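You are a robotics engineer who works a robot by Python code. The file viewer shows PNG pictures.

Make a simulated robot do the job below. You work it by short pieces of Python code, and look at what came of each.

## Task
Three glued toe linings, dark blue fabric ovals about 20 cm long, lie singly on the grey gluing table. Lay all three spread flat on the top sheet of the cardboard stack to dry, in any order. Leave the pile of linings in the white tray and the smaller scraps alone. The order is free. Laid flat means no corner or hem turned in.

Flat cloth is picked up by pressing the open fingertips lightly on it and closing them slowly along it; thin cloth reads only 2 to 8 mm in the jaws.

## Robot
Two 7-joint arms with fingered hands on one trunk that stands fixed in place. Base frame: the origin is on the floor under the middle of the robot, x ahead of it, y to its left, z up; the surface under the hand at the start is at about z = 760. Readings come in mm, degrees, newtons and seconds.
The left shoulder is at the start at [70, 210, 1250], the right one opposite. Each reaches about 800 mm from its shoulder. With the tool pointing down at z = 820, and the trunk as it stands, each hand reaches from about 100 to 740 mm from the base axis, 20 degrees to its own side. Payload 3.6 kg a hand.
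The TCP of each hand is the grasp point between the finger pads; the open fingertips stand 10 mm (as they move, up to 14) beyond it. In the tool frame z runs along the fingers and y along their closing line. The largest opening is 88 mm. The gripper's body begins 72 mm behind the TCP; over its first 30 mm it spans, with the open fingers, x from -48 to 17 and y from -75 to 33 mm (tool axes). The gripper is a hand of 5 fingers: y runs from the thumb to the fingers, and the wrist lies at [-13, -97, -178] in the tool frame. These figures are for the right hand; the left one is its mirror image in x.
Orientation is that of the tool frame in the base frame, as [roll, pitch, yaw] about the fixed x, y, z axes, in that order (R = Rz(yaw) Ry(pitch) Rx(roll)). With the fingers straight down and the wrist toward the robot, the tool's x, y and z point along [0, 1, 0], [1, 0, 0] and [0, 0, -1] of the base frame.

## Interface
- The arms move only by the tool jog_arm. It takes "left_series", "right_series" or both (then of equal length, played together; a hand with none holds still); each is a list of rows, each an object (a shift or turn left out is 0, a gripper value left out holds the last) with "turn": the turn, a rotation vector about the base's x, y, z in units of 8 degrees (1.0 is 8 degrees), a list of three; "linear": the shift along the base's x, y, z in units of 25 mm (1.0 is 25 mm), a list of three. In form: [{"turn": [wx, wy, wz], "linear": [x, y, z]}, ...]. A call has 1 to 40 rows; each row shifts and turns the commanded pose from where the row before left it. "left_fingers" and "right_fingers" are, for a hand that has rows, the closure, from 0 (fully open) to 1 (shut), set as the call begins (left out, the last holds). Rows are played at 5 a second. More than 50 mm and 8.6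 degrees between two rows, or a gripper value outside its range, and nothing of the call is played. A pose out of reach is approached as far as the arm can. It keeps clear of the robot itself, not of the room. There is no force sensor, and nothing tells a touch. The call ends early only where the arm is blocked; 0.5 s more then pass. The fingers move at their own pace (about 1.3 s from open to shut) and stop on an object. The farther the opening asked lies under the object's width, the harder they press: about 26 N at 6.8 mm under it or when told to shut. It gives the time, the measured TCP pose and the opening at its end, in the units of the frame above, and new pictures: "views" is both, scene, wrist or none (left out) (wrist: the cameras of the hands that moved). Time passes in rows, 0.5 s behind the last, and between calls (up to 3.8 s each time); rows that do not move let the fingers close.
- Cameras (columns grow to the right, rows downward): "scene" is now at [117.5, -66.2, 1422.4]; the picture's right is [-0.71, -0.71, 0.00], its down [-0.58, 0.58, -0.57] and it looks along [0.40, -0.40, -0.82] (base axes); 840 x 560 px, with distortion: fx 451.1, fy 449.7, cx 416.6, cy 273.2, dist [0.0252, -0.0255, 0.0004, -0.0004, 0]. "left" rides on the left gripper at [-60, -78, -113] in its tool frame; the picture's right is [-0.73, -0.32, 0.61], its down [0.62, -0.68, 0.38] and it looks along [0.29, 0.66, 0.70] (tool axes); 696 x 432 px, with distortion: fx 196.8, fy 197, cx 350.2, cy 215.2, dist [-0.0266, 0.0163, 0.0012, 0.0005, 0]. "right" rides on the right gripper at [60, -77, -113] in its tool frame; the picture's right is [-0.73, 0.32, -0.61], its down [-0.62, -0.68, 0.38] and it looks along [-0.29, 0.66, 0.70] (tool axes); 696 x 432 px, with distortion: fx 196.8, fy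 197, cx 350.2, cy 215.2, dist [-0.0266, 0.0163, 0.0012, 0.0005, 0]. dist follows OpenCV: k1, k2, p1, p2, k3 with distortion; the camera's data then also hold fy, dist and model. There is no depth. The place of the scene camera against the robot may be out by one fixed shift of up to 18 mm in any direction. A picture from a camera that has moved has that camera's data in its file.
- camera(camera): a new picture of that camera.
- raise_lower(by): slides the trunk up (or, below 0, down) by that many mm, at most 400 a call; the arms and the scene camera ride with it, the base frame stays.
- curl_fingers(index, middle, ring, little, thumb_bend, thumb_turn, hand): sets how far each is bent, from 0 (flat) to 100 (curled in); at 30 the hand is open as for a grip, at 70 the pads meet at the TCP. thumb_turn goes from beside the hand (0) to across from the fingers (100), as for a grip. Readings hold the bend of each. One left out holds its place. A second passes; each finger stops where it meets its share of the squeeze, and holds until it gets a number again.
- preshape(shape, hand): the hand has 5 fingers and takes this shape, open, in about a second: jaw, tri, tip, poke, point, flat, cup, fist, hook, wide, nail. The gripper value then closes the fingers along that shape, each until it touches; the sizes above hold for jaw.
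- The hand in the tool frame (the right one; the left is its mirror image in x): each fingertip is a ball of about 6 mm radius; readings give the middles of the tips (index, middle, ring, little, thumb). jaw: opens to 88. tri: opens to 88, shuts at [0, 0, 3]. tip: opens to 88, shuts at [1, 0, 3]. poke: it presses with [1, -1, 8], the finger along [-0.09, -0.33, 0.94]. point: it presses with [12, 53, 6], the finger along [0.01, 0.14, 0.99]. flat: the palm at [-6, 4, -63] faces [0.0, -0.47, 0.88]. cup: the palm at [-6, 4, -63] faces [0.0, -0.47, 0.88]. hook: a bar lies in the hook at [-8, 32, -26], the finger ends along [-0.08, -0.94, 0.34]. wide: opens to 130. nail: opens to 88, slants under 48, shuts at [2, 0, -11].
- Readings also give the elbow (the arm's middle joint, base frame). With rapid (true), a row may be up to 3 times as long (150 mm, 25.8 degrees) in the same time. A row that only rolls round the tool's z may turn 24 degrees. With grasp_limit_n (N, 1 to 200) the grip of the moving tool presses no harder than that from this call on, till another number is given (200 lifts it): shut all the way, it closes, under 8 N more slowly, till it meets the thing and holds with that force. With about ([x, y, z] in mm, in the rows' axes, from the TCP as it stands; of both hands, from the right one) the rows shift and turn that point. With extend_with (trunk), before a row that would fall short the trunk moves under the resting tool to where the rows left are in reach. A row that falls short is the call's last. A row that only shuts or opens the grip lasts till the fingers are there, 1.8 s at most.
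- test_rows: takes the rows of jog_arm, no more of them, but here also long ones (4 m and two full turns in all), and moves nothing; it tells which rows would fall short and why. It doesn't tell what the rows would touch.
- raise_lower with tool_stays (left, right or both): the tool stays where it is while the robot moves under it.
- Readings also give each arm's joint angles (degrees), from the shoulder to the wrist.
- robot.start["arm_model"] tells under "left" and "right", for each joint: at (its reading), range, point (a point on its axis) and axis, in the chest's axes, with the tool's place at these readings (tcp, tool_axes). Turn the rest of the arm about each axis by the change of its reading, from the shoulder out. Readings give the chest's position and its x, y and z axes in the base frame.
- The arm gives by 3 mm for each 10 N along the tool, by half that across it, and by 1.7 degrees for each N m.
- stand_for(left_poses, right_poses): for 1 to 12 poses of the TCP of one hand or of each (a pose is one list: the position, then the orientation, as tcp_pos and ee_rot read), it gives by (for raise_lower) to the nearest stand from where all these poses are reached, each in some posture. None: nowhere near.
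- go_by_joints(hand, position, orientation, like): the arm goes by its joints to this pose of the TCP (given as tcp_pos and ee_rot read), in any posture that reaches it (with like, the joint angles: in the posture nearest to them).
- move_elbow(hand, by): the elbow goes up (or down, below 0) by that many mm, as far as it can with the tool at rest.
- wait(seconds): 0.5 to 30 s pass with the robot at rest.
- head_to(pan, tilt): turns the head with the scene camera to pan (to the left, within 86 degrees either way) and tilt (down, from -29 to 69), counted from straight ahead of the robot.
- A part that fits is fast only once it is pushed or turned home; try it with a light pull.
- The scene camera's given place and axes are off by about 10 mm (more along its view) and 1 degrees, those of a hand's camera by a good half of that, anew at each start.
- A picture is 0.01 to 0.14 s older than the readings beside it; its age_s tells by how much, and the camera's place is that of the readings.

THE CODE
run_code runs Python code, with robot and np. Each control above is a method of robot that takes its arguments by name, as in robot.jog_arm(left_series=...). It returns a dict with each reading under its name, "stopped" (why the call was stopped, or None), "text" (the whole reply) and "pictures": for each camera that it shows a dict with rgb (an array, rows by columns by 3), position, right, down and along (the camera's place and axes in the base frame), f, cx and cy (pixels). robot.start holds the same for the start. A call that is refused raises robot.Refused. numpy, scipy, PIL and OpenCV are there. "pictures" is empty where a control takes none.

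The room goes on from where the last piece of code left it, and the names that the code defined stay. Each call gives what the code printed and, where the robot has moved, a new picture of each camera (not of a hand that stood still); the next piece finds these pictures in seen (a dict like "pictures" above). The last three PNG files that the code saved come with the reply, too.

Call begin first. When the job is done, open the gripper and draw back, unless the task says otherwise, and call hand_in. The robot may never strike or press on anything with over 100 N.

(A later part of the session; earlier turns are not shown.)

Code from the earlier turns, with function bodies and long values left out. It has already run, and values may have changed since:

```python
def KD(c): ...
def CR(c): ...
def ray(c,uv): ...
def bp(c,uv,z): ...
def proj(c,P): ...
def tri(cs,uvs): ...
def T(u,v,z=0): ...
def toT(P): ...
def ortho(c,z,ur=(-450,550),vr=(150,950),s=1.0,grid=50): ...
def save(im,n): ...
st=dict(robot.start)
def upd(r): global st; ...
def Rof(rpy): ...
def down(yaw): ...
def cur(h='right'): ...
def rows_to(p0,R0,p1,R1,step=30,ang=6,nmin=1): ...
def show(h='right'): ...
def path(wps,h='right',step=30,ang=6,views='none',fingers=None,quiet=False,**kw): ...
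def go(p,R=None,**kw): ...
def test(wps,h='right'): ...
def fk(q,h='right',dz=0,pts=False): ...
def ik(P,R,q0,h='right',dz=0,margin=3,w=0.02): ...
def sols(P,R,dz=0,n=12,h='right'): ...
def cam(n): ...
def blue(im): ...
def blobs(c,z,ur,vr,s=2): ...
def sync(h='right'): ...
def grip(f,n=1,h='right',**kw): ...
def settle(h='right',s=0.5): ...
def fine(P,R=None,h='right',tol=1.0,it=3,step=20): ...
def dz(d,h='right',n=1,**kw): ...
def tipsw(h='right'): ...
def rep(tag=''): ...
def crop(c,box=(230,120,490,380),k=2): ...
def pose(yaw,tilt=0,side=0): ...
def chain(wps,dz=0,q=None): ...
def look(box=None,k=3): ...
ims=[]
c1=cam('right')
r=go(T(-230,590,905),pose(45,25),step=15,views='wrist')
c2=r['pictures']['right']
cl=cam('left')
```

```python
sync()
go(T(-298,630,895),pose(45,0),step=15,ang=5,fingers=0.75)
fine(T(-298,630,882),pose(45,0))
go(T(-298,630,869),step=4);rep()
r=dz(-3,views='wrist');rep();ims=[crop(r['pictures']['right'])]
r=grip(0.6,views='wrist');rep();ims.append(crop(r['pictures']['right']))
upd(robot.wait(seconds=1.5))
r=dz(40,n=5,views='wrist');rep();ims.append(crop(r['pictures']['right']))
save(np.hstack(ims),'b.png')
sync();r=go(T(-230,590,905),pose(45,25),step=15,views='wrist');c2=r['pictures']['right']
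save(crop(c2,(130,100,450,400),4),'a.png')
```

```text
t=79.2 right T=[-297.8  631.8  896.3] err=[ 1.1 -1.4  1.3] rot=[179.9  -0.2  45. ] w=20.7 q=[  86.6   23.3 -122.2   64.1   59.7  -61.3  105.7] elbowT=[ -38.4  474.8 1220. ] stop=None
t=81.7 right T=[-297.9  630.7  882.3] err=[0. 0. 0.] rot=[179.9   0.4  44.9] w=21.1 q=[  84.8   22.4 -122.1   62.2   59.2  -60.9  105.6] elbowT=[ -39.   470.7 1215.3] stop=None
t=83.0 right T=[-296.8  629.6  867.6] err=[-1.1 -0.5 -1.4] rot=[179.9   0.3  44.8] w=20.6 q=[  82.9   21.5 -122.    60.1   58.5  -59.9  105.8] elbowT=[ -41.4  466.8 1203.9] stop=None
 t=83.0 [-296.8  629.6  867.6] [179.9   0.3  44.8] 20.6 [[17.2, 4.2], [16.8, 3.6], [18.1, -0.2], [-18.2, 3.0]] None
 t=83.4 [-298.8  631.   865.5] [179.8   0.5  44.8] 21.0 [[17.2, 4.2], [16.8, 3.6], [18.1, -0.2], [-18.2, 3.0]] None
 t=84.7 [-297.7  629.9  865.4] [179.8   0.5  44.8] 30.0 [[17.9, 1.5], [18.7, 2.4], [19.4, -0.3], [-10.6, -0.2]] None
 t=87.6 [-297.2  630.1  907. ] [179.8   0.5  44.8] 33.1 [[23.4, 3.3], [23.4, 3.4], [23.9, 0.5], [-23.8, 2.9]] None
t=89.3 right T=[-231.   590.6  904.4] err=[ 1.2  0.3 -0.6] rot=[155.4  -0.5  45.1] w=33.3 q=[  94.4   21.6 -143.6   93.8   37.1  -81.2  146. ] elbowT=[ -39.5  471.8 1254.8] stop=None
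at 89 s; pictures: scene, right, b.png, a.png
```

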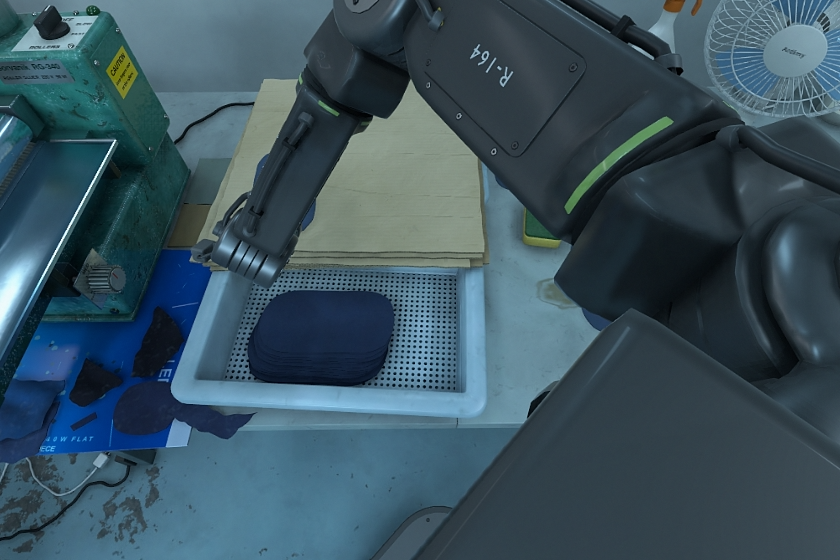

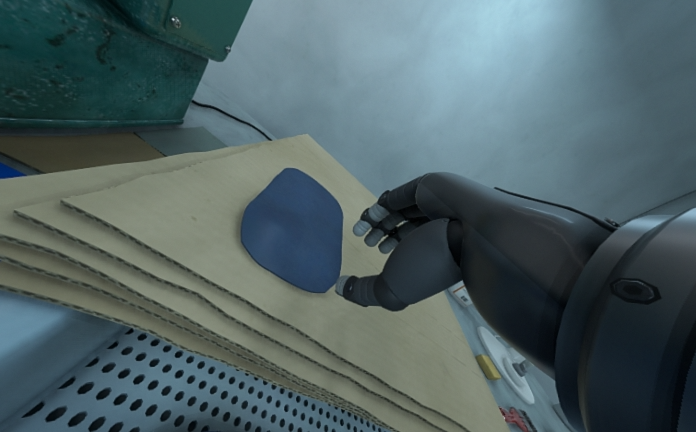

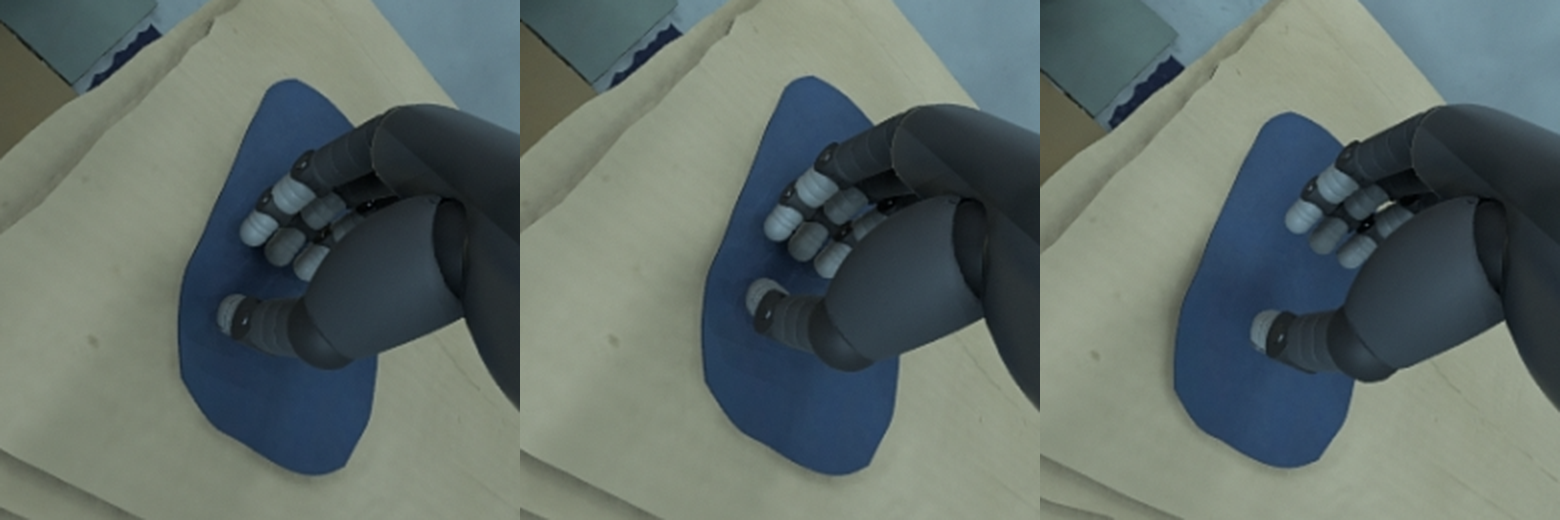

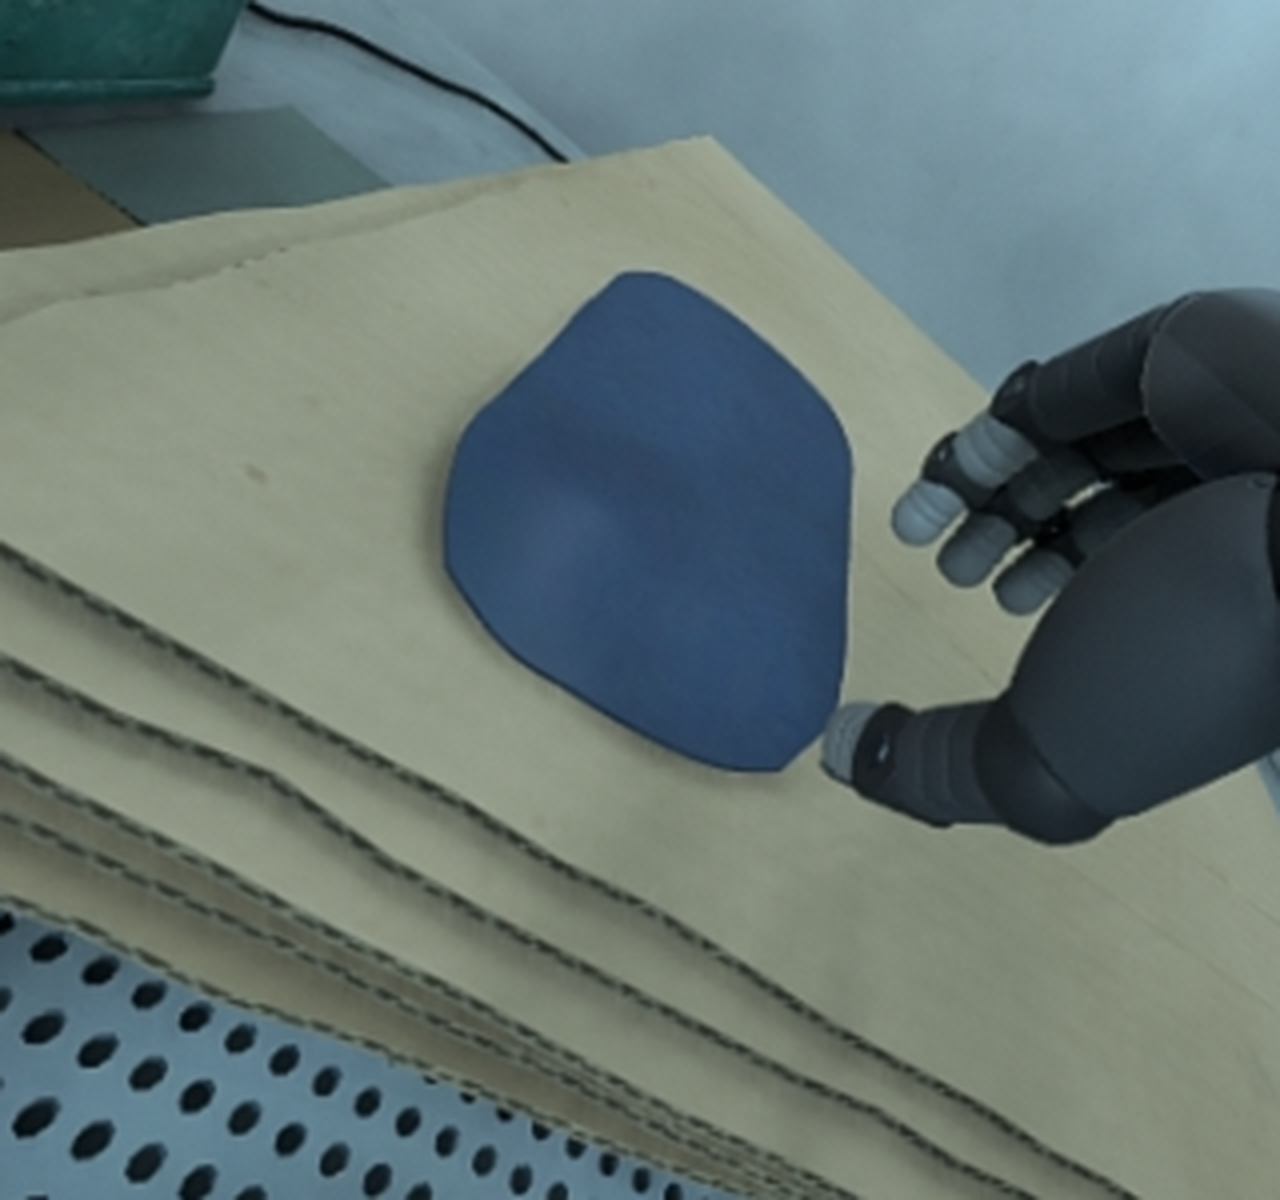

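```python
sync()
w=[(T(-200,660,980),pose(45,10)),(T(0,760,990),pose(45,5)),(T(170,815,950),pose(45,0)),(T(170,815,768),pose(45,0))]
test(w)
path(w[:3],step=25,fingers=0.3)
r=go(T(170,815,860),pose(45,0),step=15,views='both');settle();show()
c=cam('right');save(ortho(c,761,(40,300),(700,1000),3,grid=25),'a.png');print(blobs(c,761,(80,360),(700,1020)))
```

```text
right hand would fall short: row 4 (row 4: the arm is stretched; short by 17.0 mm and 0.0 degrees; the last pose is in reach with the trunk moved by -150.0 mm; with extend_with the robot looks for a place from which the rows are in reach)
right fingertips at the last pose, as now bent (base frame): [[476.0, -710.0, 764.0], [465.0, -720.0, 764.0], [456.0, -730.0, 768.0], [448.0, -740.0, 778.0], [438.0, -680.0, 764.0]]
t=94.9 right T=[173.3 815.6 949.9] err=[-1.9 -2.8 -0.1] rot=[179.4   0.3  45.2] w=62.5 q=[  92.7   83.  -119.3   64.5   76.2  -33.8   41.2] elbowT=[ 267.6  458.1 1240.4] stop=None
t=96.6 right T=[173.2 814.2 858.3] err=[-2.9 -1.7 -1.7] rot=[179.5   0.2  45.3] w=62.5 q=[  74.1   72.3 -121.1   51.3   88.4  -18.    41.4] elbowT=[ 224.4  476.  1204.3] stop=None
t=97.1 right T=[172.7 814.2 858.2] err=[-2.5 -1.4 -1.8] rot=[179.5   0.2  45.4] w=62.5 q=[  74.2   72.2 -121.1   51.3   88.2  -18.1   41.6] elbowT=[ 224.4  476.  1204.3] stop=None
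[array([120.5, 233. , 758. , 966.5, 202.3])]
at 97 s; pictures: scene, right, a.png
```

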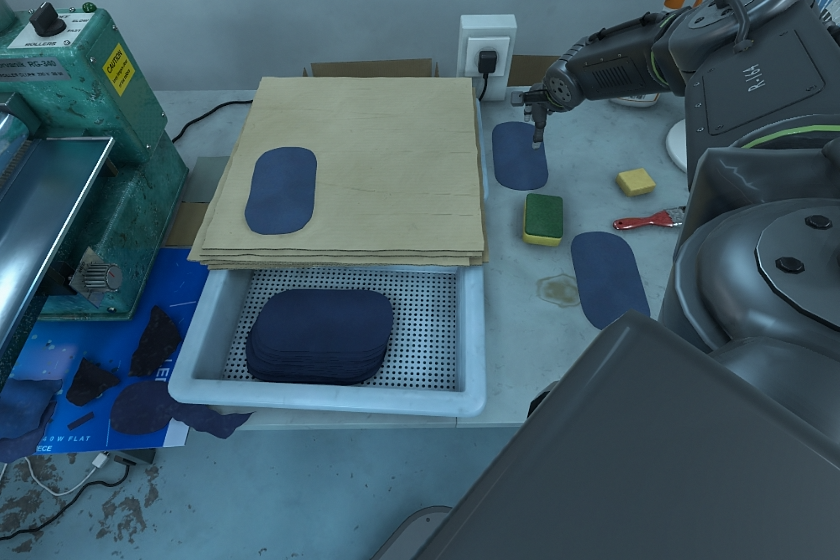

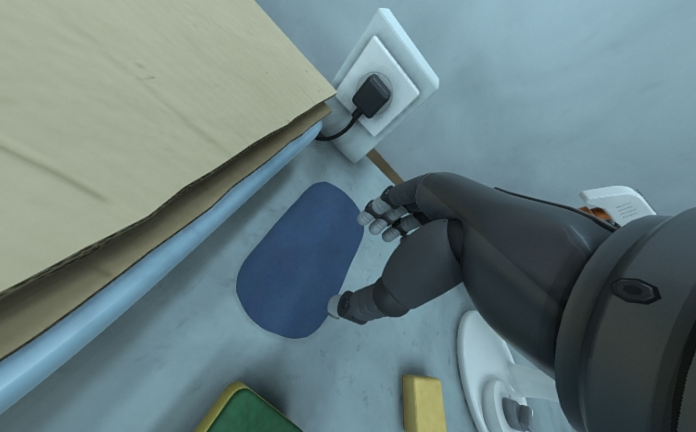

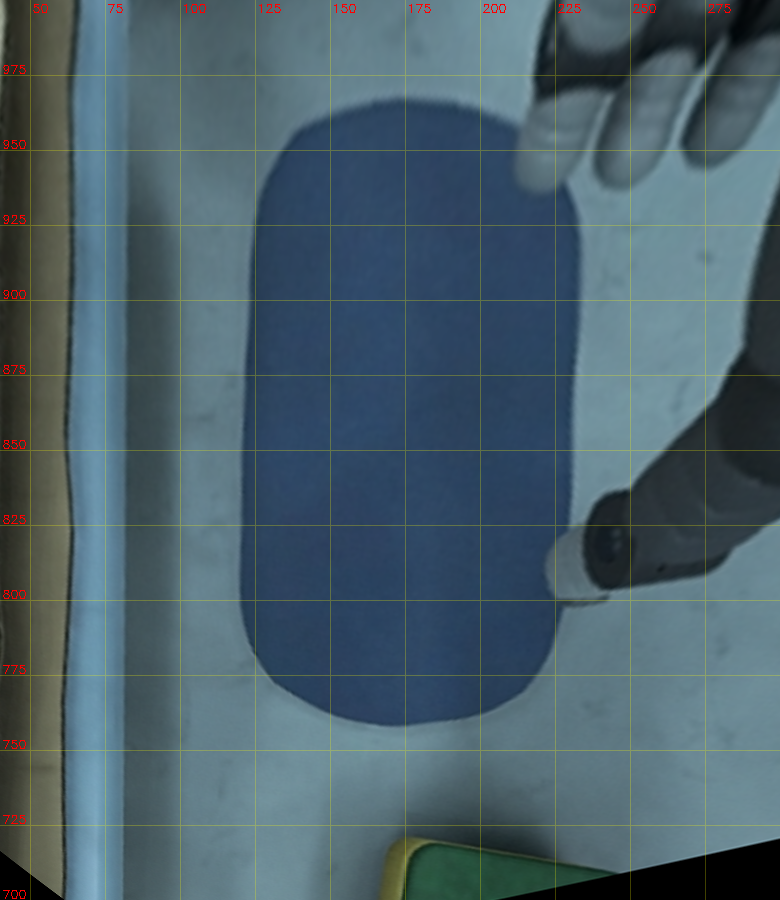

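```python
r=upd(robot.raise_lower(by=-90,tool_stays='both'));sync();sync('left');show();show('left');print(st['chest position'],r['stopped'])
Rc=pose(45,0,3)
print('wrist T',toT(T(174,812,770)+Rc.apply([-13,-97,-178])),'cam',toT(T(174,812,770)+Rc.apply([60,-77,-113])))
test([(T(174,812,765),Rc)])
```

```text
t=99.4 right T=[173.  814.1 858.6] err=[0. 0. 0.] rot=[179.5   0.2  45.4] w=62.5 q=[  87.7   83.3 -113.4   64.6   75.5  -34.5   40.9] elbowT=[ 266.4  455.6 1149.2] stop=None
t=99.4 left T=[-470.4  327.1 1152.5] err=[0. 0. 0.] rot=[-180.     0.3   34.9] w=87.9 q=[105.9  39.  -82.6  85.8 105.3 -71.   -5.7] elbowT=[-490.3  -47.7 1234.6] stop=None
[2.5, -1.6, 1162.0] None
wrist T [196.3 715.  947.1] cam [120. 735. 886.]
every row is in reach
right fingertips at the last pose, as now bent (base frame): [[481.0, -718.0, 762.0], [472.0, -729.0, 762.0], [462.0, -739.0, 764.0], [452.0, -747.0, 774.0], [425.0, -669.0, 762.0]]
at 99 s; pictures: scene
```

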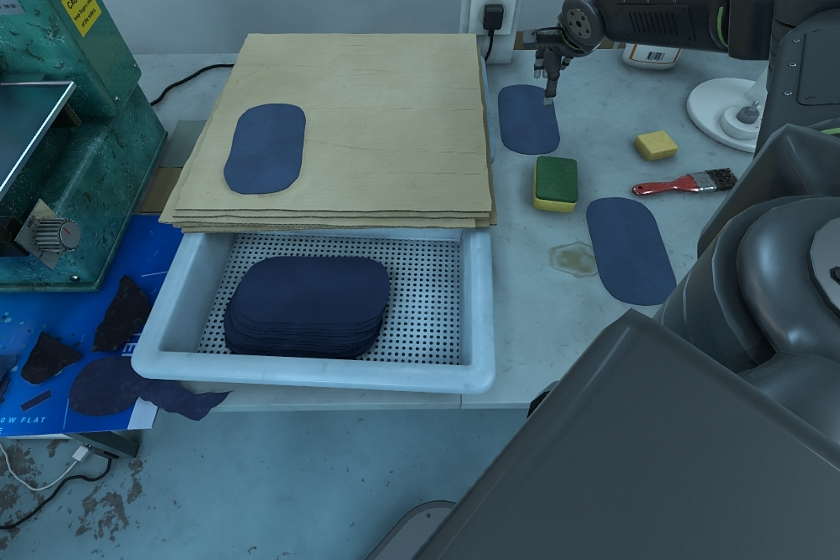

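```python
go(T(174,813,800),Rc,step=10)
fine(T(174,813,784),Rc)
cs=cam('scene');save(crop(cs,(420,20,660,220),5),'a.png');rep()
```

```text
t=101.1 right T=[172.7 814.  799.1] err=[ 1.7  0.2 -0.9] rot=[-180.    -3.1   45. ] w=62.5 q=[  75.8   77.4 -114.7   55.6   89.6  -22.1   36.4] elbowT=[ 244.   470.3 1126.3] stop=None
t=104.6 right T=[173.9 813.7 785.2] err=[0. 0. 0.] rot=[-179.9   -2.6   44.9] w=62.5 q=[  72.7   75.4 -114.4   52.7   92.5  -20.3   34.8] elbowT=[ 237.3  468.4 1118.2] stop=None
 t=104.6 [173.9 813.7 785.2] [-179.9   -2.6   44.9] 62.5 [[35.8, 2.8], [37.5, 3.3], [36.9, 0.1], [-38.5, 2.9]] None
at 105 s; pictures: scene, right, a.png
```

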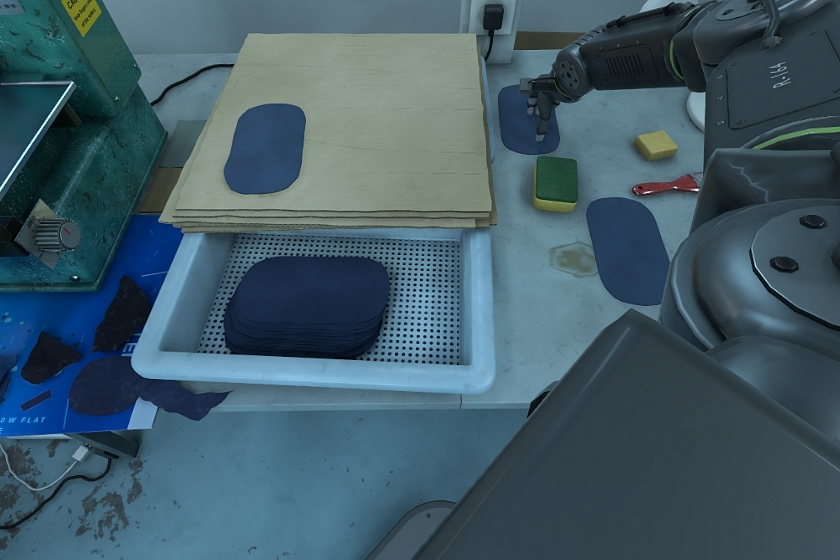

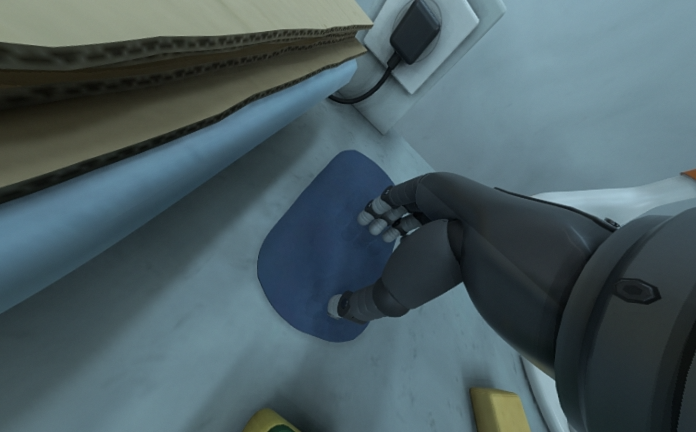

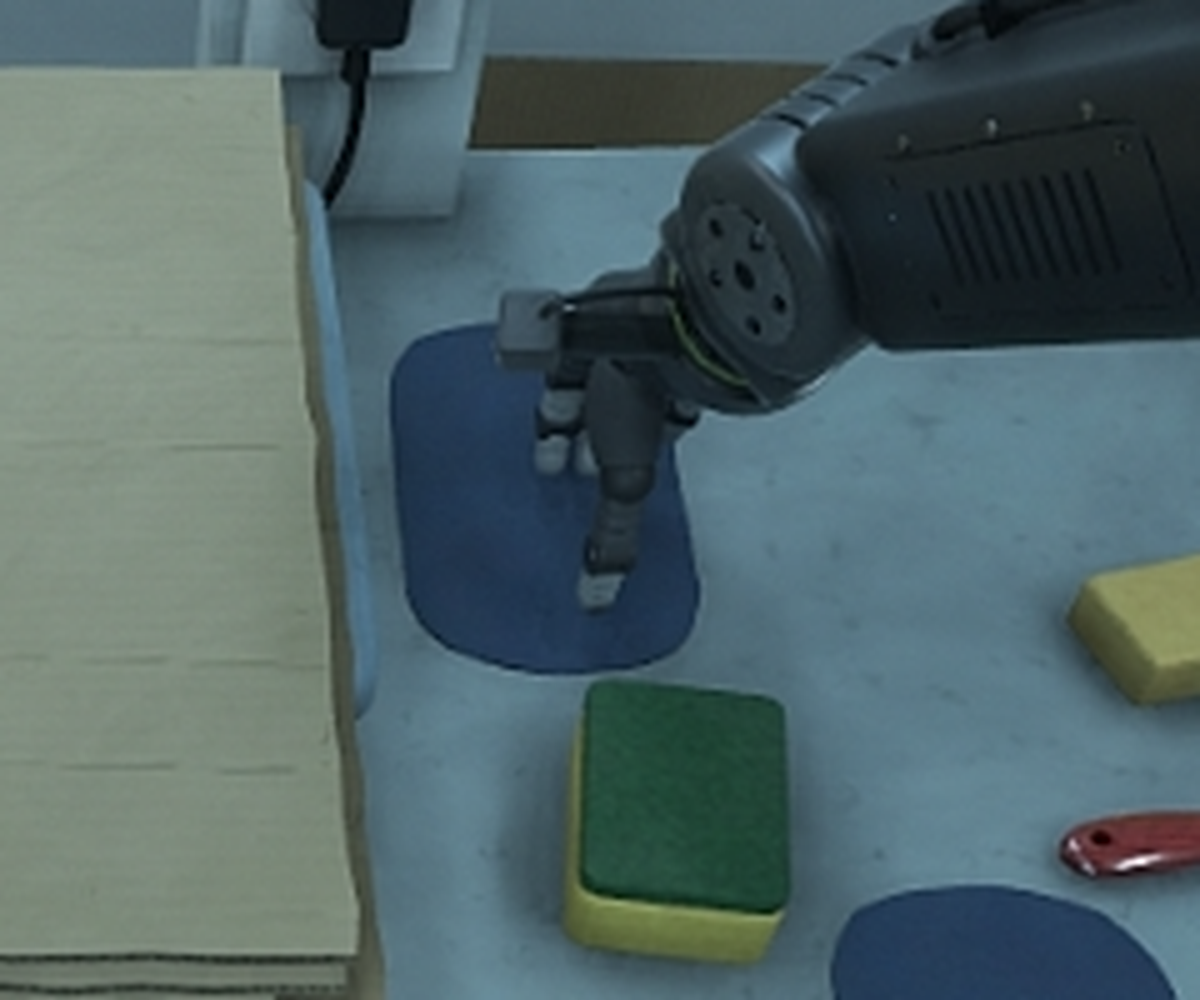

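```python
dz(-8,n=2);rep()
for i in range(5):
    dz(-2);rep(i)
```

```text
t=105.4 [174.1 814.2 775. ] [-179.9   -2.6   44.9] 62.5 [[35.8, 2.8], [37.5, 3.3], [36.9, 0.1], [-38.5, 2.9]] None
0 t=105.8 [173.7 813.  775.2] [-179.9   -2.6   44.9] 62.5 [[35.8, 2.8], [37.5, 3.3], [36.9, 0.1], [-38.5, 2.9]] None
1 t=106.6 [175.4 813.5 771.8] [-179.9   -2.6   44.9] 62.5 [[35.8, 2.8], [37.5, 3.3], [36.9, 0.1], [-38.5, 2.9]] None
2 t=107.1 [175.5 814.6 772.1] [-179.8   -2.5   44.9] 62.6 [[35.8, 2.8], [37.5, 3.3], [36.9, 0.1], [-38.5, 2.9]] None
3 t=107.9 [173.9 814.3 770.7] [179.8  -2.6  44.9] 62.5 [[35.8, 2.8], [35.7, 2.5], [36.9, 0.1], [-38.5, 2.9]] None
4 t=108.5 [174.  814.2 770.6] [179.7  -2.5  44.9] 62.1 [[35.8, 2.8], [37.1, 2.1], [36.9, 0.1], [-38.5, 2.9]] None
at 109 s; pictures: scene, right
```

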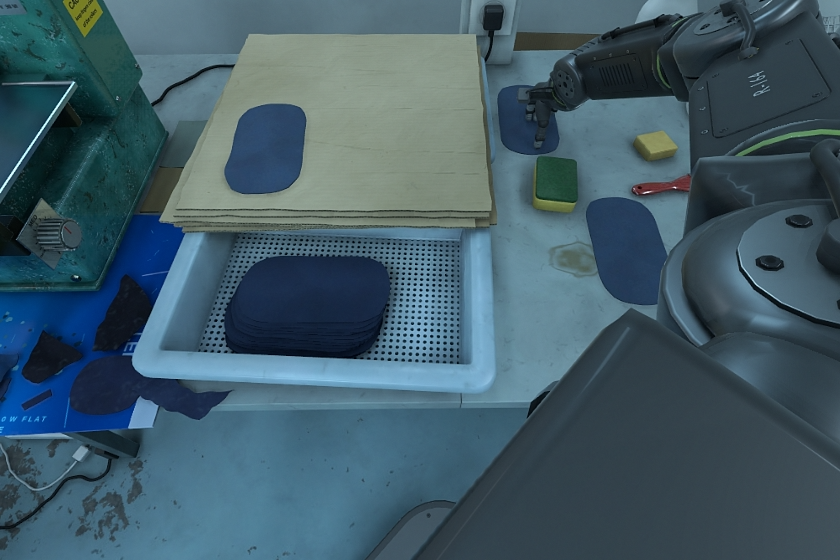

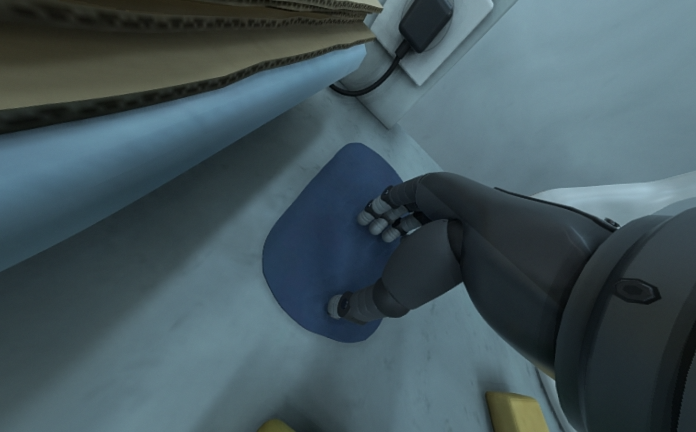

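```python
ims=[]
dz(-0.7)
r=grip(0.6,views='wrist');rep('0.6');ims.append(crop(r['pictures']['right']))
r=grip(1.0,views='wrist');rep('shut');ims.append(crop(r['pictures']['right']))
r=dz(12,n=3,views='wrist');rep('up12')
r=dz(30,n=4,views='wrist');rep('up42');ims.append(crop(r['pictures']['right']))
save(np.hstack(ims),'a.png')
```

```text
0.6 t=109.9 [174.3 814.4 769.7] [180.   -2.5  45. ] 35.0 [[20.0, 2.6], [25.4, 2.6], [22.3, -0.4], [-16.4, 1.1]] None
shut t=110.9 [174.9 813.8 768.2] [180.   -2.5  45. ] 17.1 [[10.6, 2.2], [11.9, 1.7], [10.9, -1.0], [-3.8, -0.5]] None
up12 t=112.2 [175.1 813.2 777.6] [-179.8   -2.7   44.9] 8.5 [[9.1, 3.3], [9.1, 1.8], [6.2, -0.2], [-2.6, 0.2]] None
up42 t=113.5 [173.8 813.3 808.4] [-179.8   -2.5   45.1] 7.7 [[9.1, 3.3], [9.1, 1.8], [4.1, -0.5], [-3.8, 0.2]] None
at 114 s; pictures: scene, right, a.png
```

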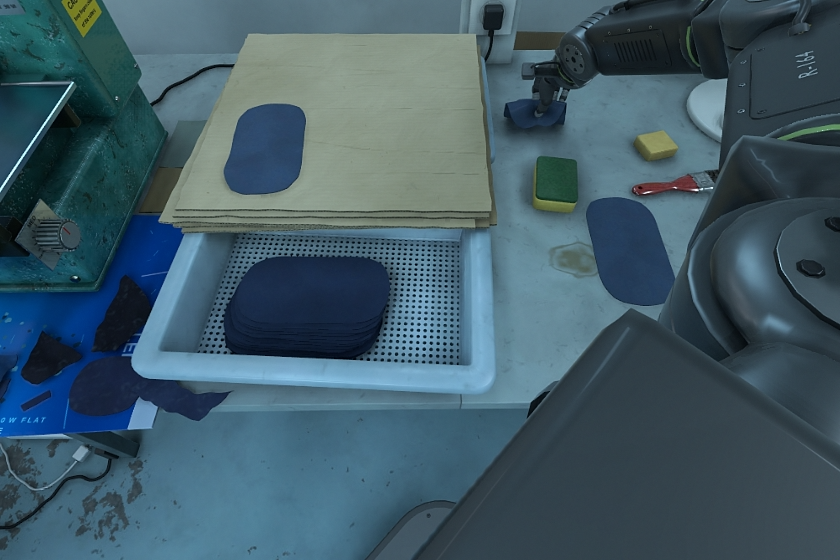

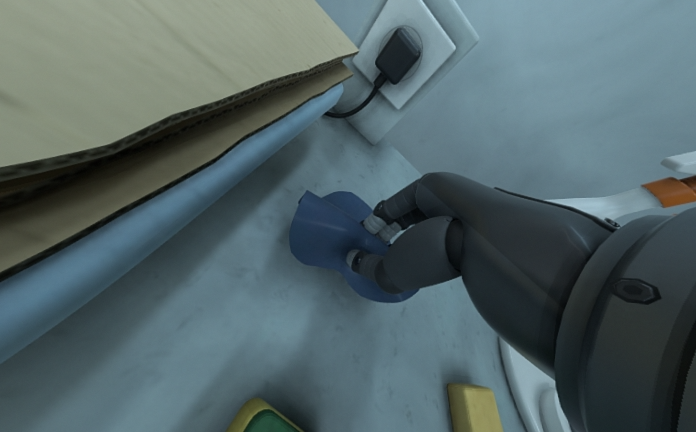

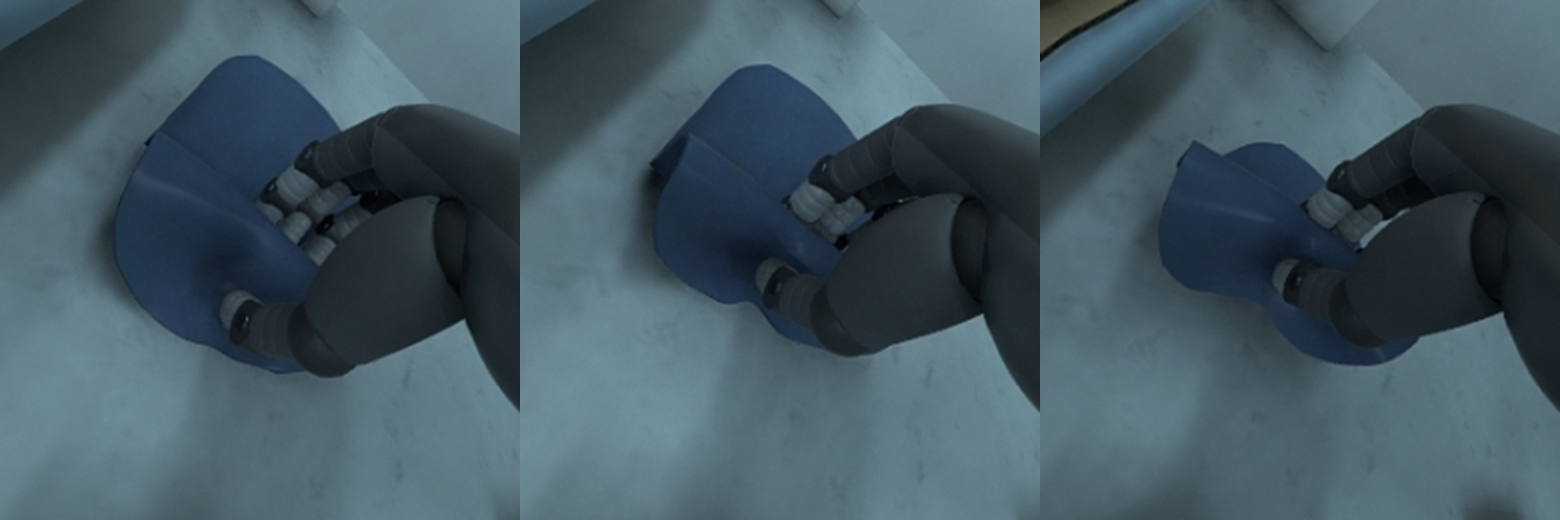

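```python
sync()
w=[(T(178,815,900),pose(45,0,2)),(T(170,830,1030),pose(45,15)),(T(-15,895,1025),pose(45,25)),(T(-15,888,972),pose(45,25)),(T(-15,865,945),pose(45,22)),(T(-15,835,920),pose(45,17)),(T(-15,808,897),pose(45,9)),(T(-15,788,866),pose(45,0,2))]
test(w)
r=path(w[:2],step=14,ang=4,views='both');rep()
```

```text
every row is in reach
right fingertips at the last pose, as now bent (base frame): [[578.0, -551.0, 863.0], [568.0, -561.0, 864.0], [554.0, -567.0, 865.0], [546.0, -578.0, 875.0], [566.0, -544.0, 866.0]]
t=117.5 right T=[ 171.3  829.7 1029. ] err=[-1.1 -0.7 -1. ] rot=[165.1  -0.4  44.6] w=7.5 q=[ 98.9  93.6 -94.3  79.6  57.2 -51.2  41.7] elbowT=[ 310.3  423.4 1157.2] stop=None
 t=117.5 [ 171.3  829.7 1029. ] [165.1  -0.4  44.6] 7.5 [[9.1, 3.3], [8.4, 3.4], [4.1, -0.5], [-3.3, 0.2]] None
at 118 s; pictures: scene, right
```

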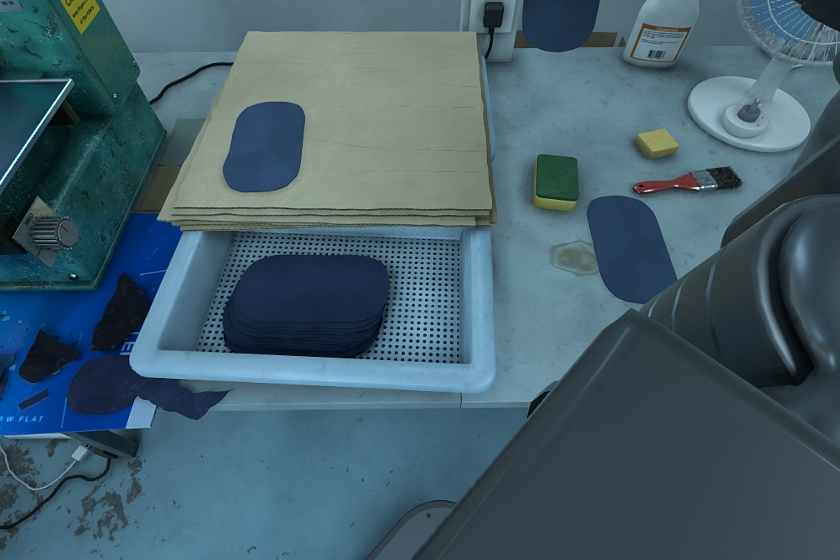

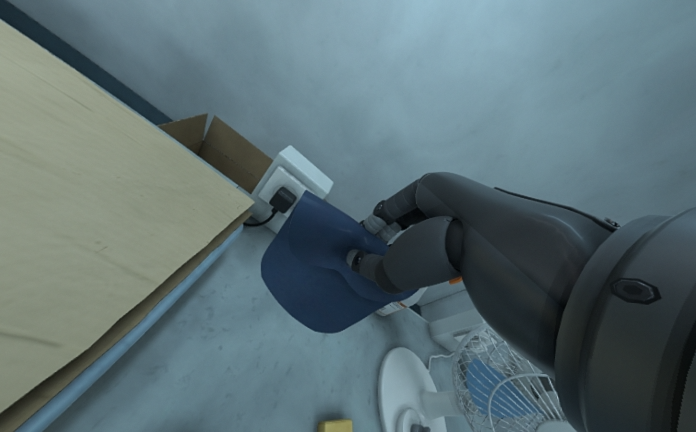

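```python
upd(robot.head_to(pan=-45,tilt=42))
r=go(T(-15,895,1035),pose(45,25),step=15,ang=4);settle();show()
cs,cl,cr=look()
```

```text
t=122.2 right T=[ -13.9  897.3 1036.7] err=[ 0.8 -2.4  1.7] rot=[154.8  -0.3  44.8] w=4.5 q=[ 92.7  65.1 -94.9  62.9  38.7 -48.4  65.5] elbowT=[ 179.   498.6 1163.3] stop=None
t=122.8 right T=[ -14.1  897.5 1036.7] err=[ 1.1 -2.3  1.7] rot=[154.8  -0.3  44.8] w=4.4 q=[ 92.7  65.1 -94.9  62.9  38.7 -48.3  65.5] elbowT=[ 177.2  497.8 1165.6] stop=None
at 123 s; pictures: scene, right, a.png
```

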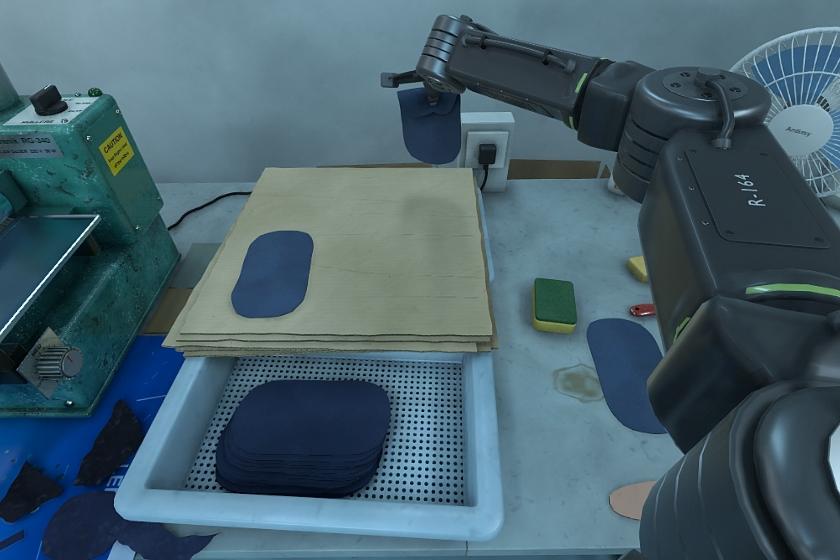

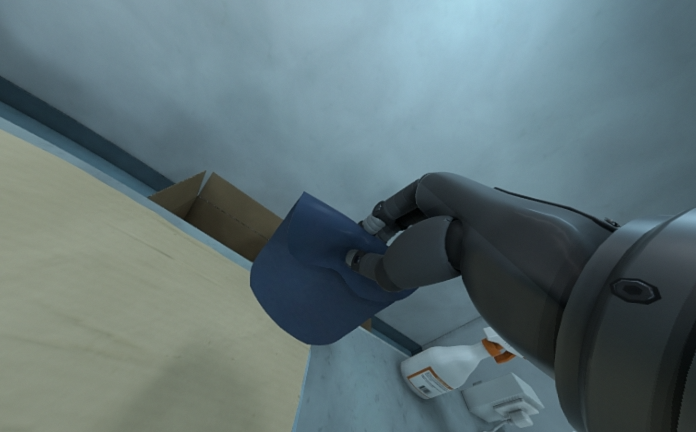

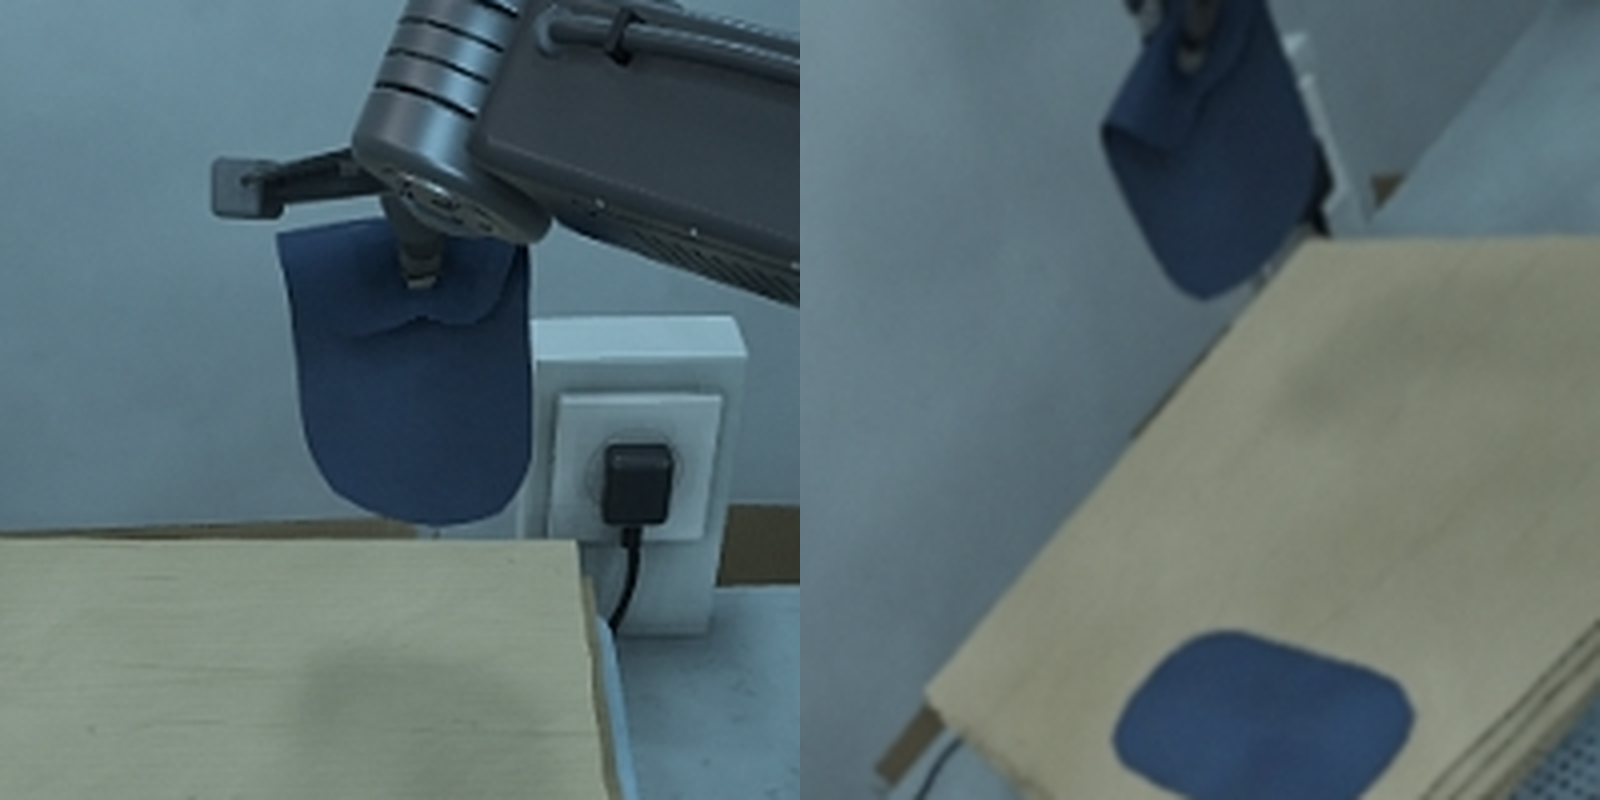

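```python
ims=[];sync()
for P,R in [(T(-15,895,995),pose(45,25)),(T(-15,875,968),pose(45,23)),(T(-15,842,935),pose(45,17)),(T(-15,790,903),pose(45,3,2))]:
    r=go(P,R,step=8,ang=3,views='wrist');ims.append(crop(r['pictures']['right'],(190,110,450,380),2))
save(np.hstack(ims),'b.png')
cs,cl,cr=look()
```

```text
t=124.5 right T=[-14.6 892.9 992.1] err=[-1.8  1.2 -2.9] rot=[154.9   0.2  44.8] w=4.4 q=[ 87.3  64.7 -95.1  63.2  34.3 -46.   72. ] elbowT=[ 172.9  499.4 1149.9] stop=None
t=126.0 right T=[-13.4 872.4 965.8] err=[-2.9  0.7 -2.2] rot=[157.1   0.1  44.9] w=4.4 q=[ 84.6  66.9 -95.   68.5  33.3 -47.8  75.4] elbowT=[ 186.2  493.6 1145.8] stop=None
t=127.6 right T=[-15.  838.5 934.6] err=[-2.5  2.5 -0.4] rot=[163.1   0.2  44.8] w=4.4 q=[ 82.6  69.3 -95.   75.1  37.1 -51.6  75.8] elbowT=[ 197.6  490.8 1138.6] stop=None
t=129.7 right T=[-14.6 788.6 902.2] err=[-1.3  0.7 -0.8] rot=[177.1  -1.9  45.3] w=4.3 q=[ 84.7  71.9 -98.5  79.6  53.4 -54.5  69.4] elbowT=[ 214.3  486.1 1142.8] stop=None
at 130 s; pictures: scene, right, a.png
```

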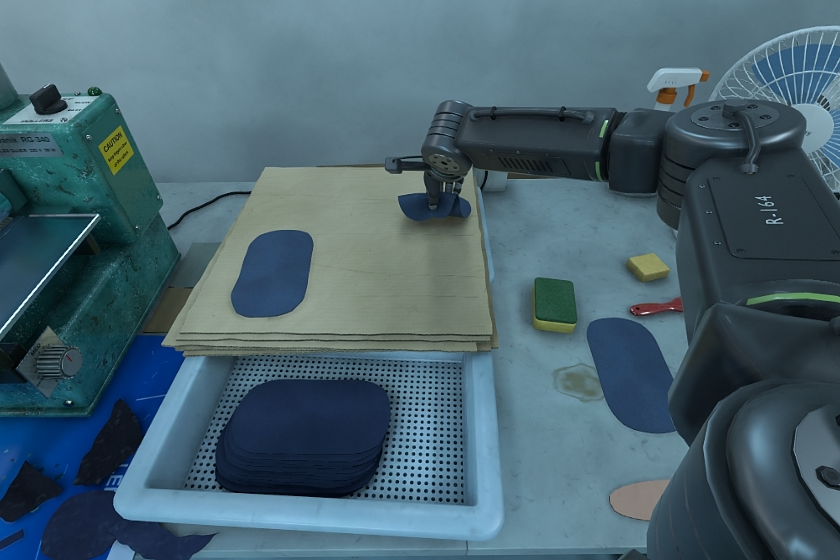

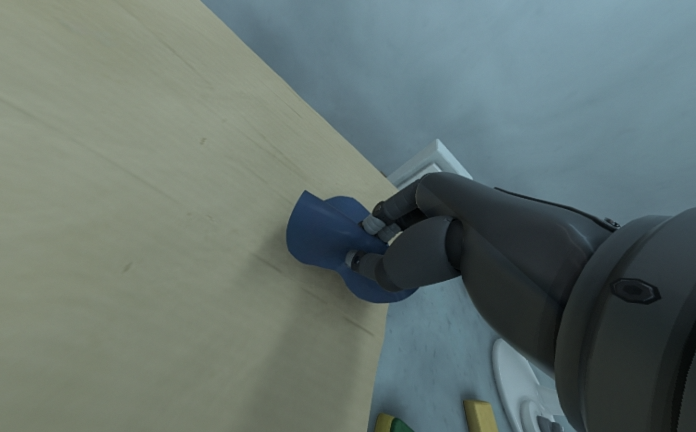

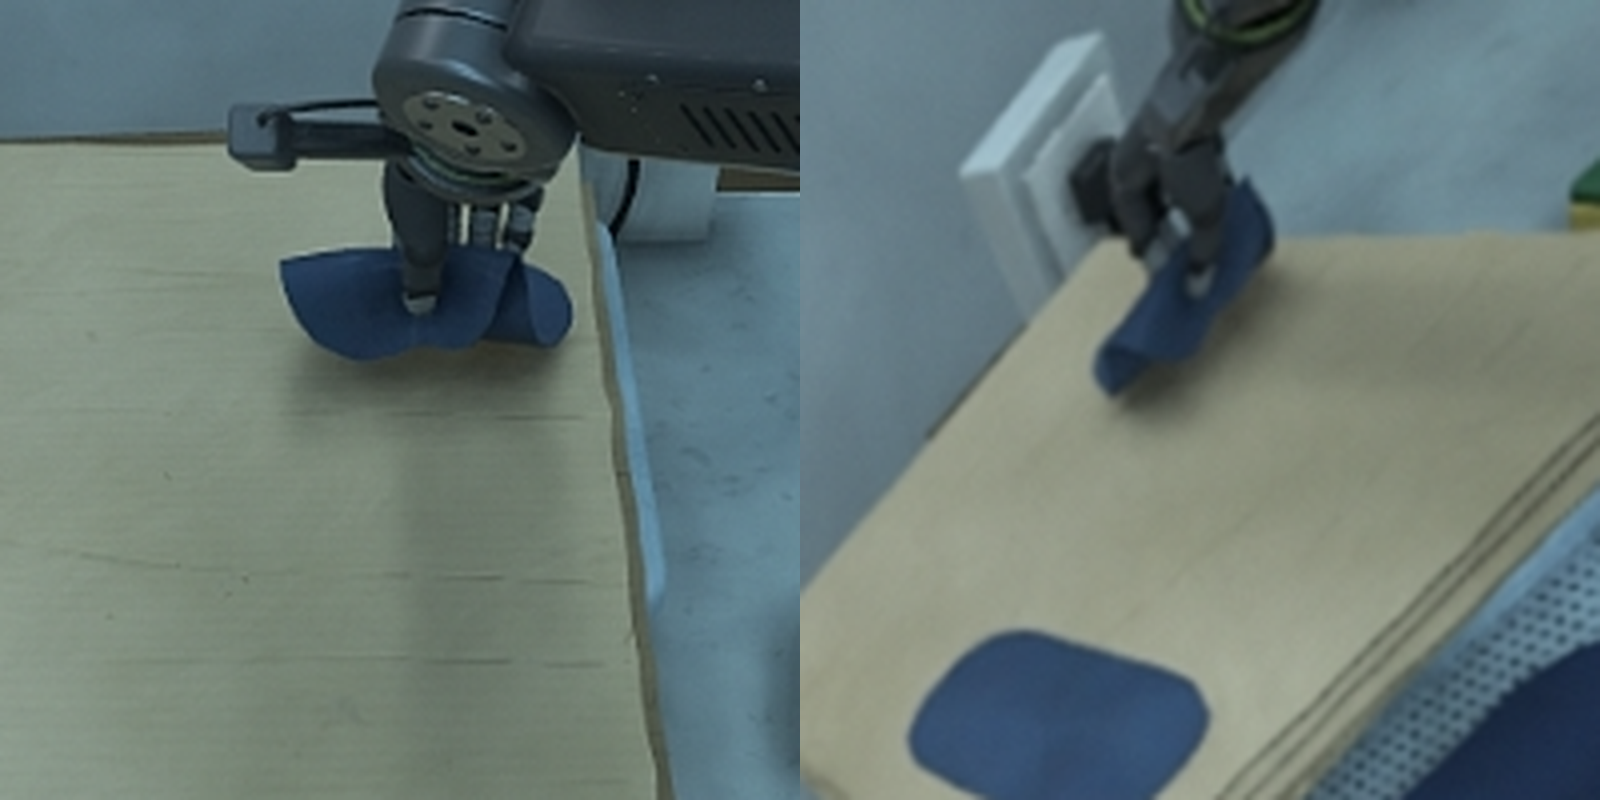

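```python
ims=[];sync()
for P,R in [(T(-26,775,898),pose(50,0,2)),(T(-26,783,876),pose(50,0,2))]:
    r=go(P,R,step=5,ang=2,views='wrist');ims.append(crop(r['pictures']['right'],(190,110,450,380),2))
cs,cl,cr=look()
save(np.hstack([ortho(c,858,(-150,100),(680,1000),2.5) for c in (cr,cs)]),'c.png')
```

```text
t=130.9 right T=[-25.7 774.4 896.7] err=[-0.6  0.2 -1.3] rot=[-179.9   -2.    49.6] w=4.3 q=[ 84.4  71.6 -97.9  80.   57.9 -53.8  63.8] elbowT=[ 212.6  483.7 1144. ] stop=None
t=132.4 right T=[-26.7 782.8 875.5] err=[ 0.4  0.6 -0.5] rot=[-179.9   -2.1   49.4] w=4.3 q=[ 81.7  69.6 -98.2  76.1  57.9 -50.4  63.9] elbowT=[ 199.   488.2 1133.6] stop=None
at 132 s; pictures: scene, right, a.png, c.png
```

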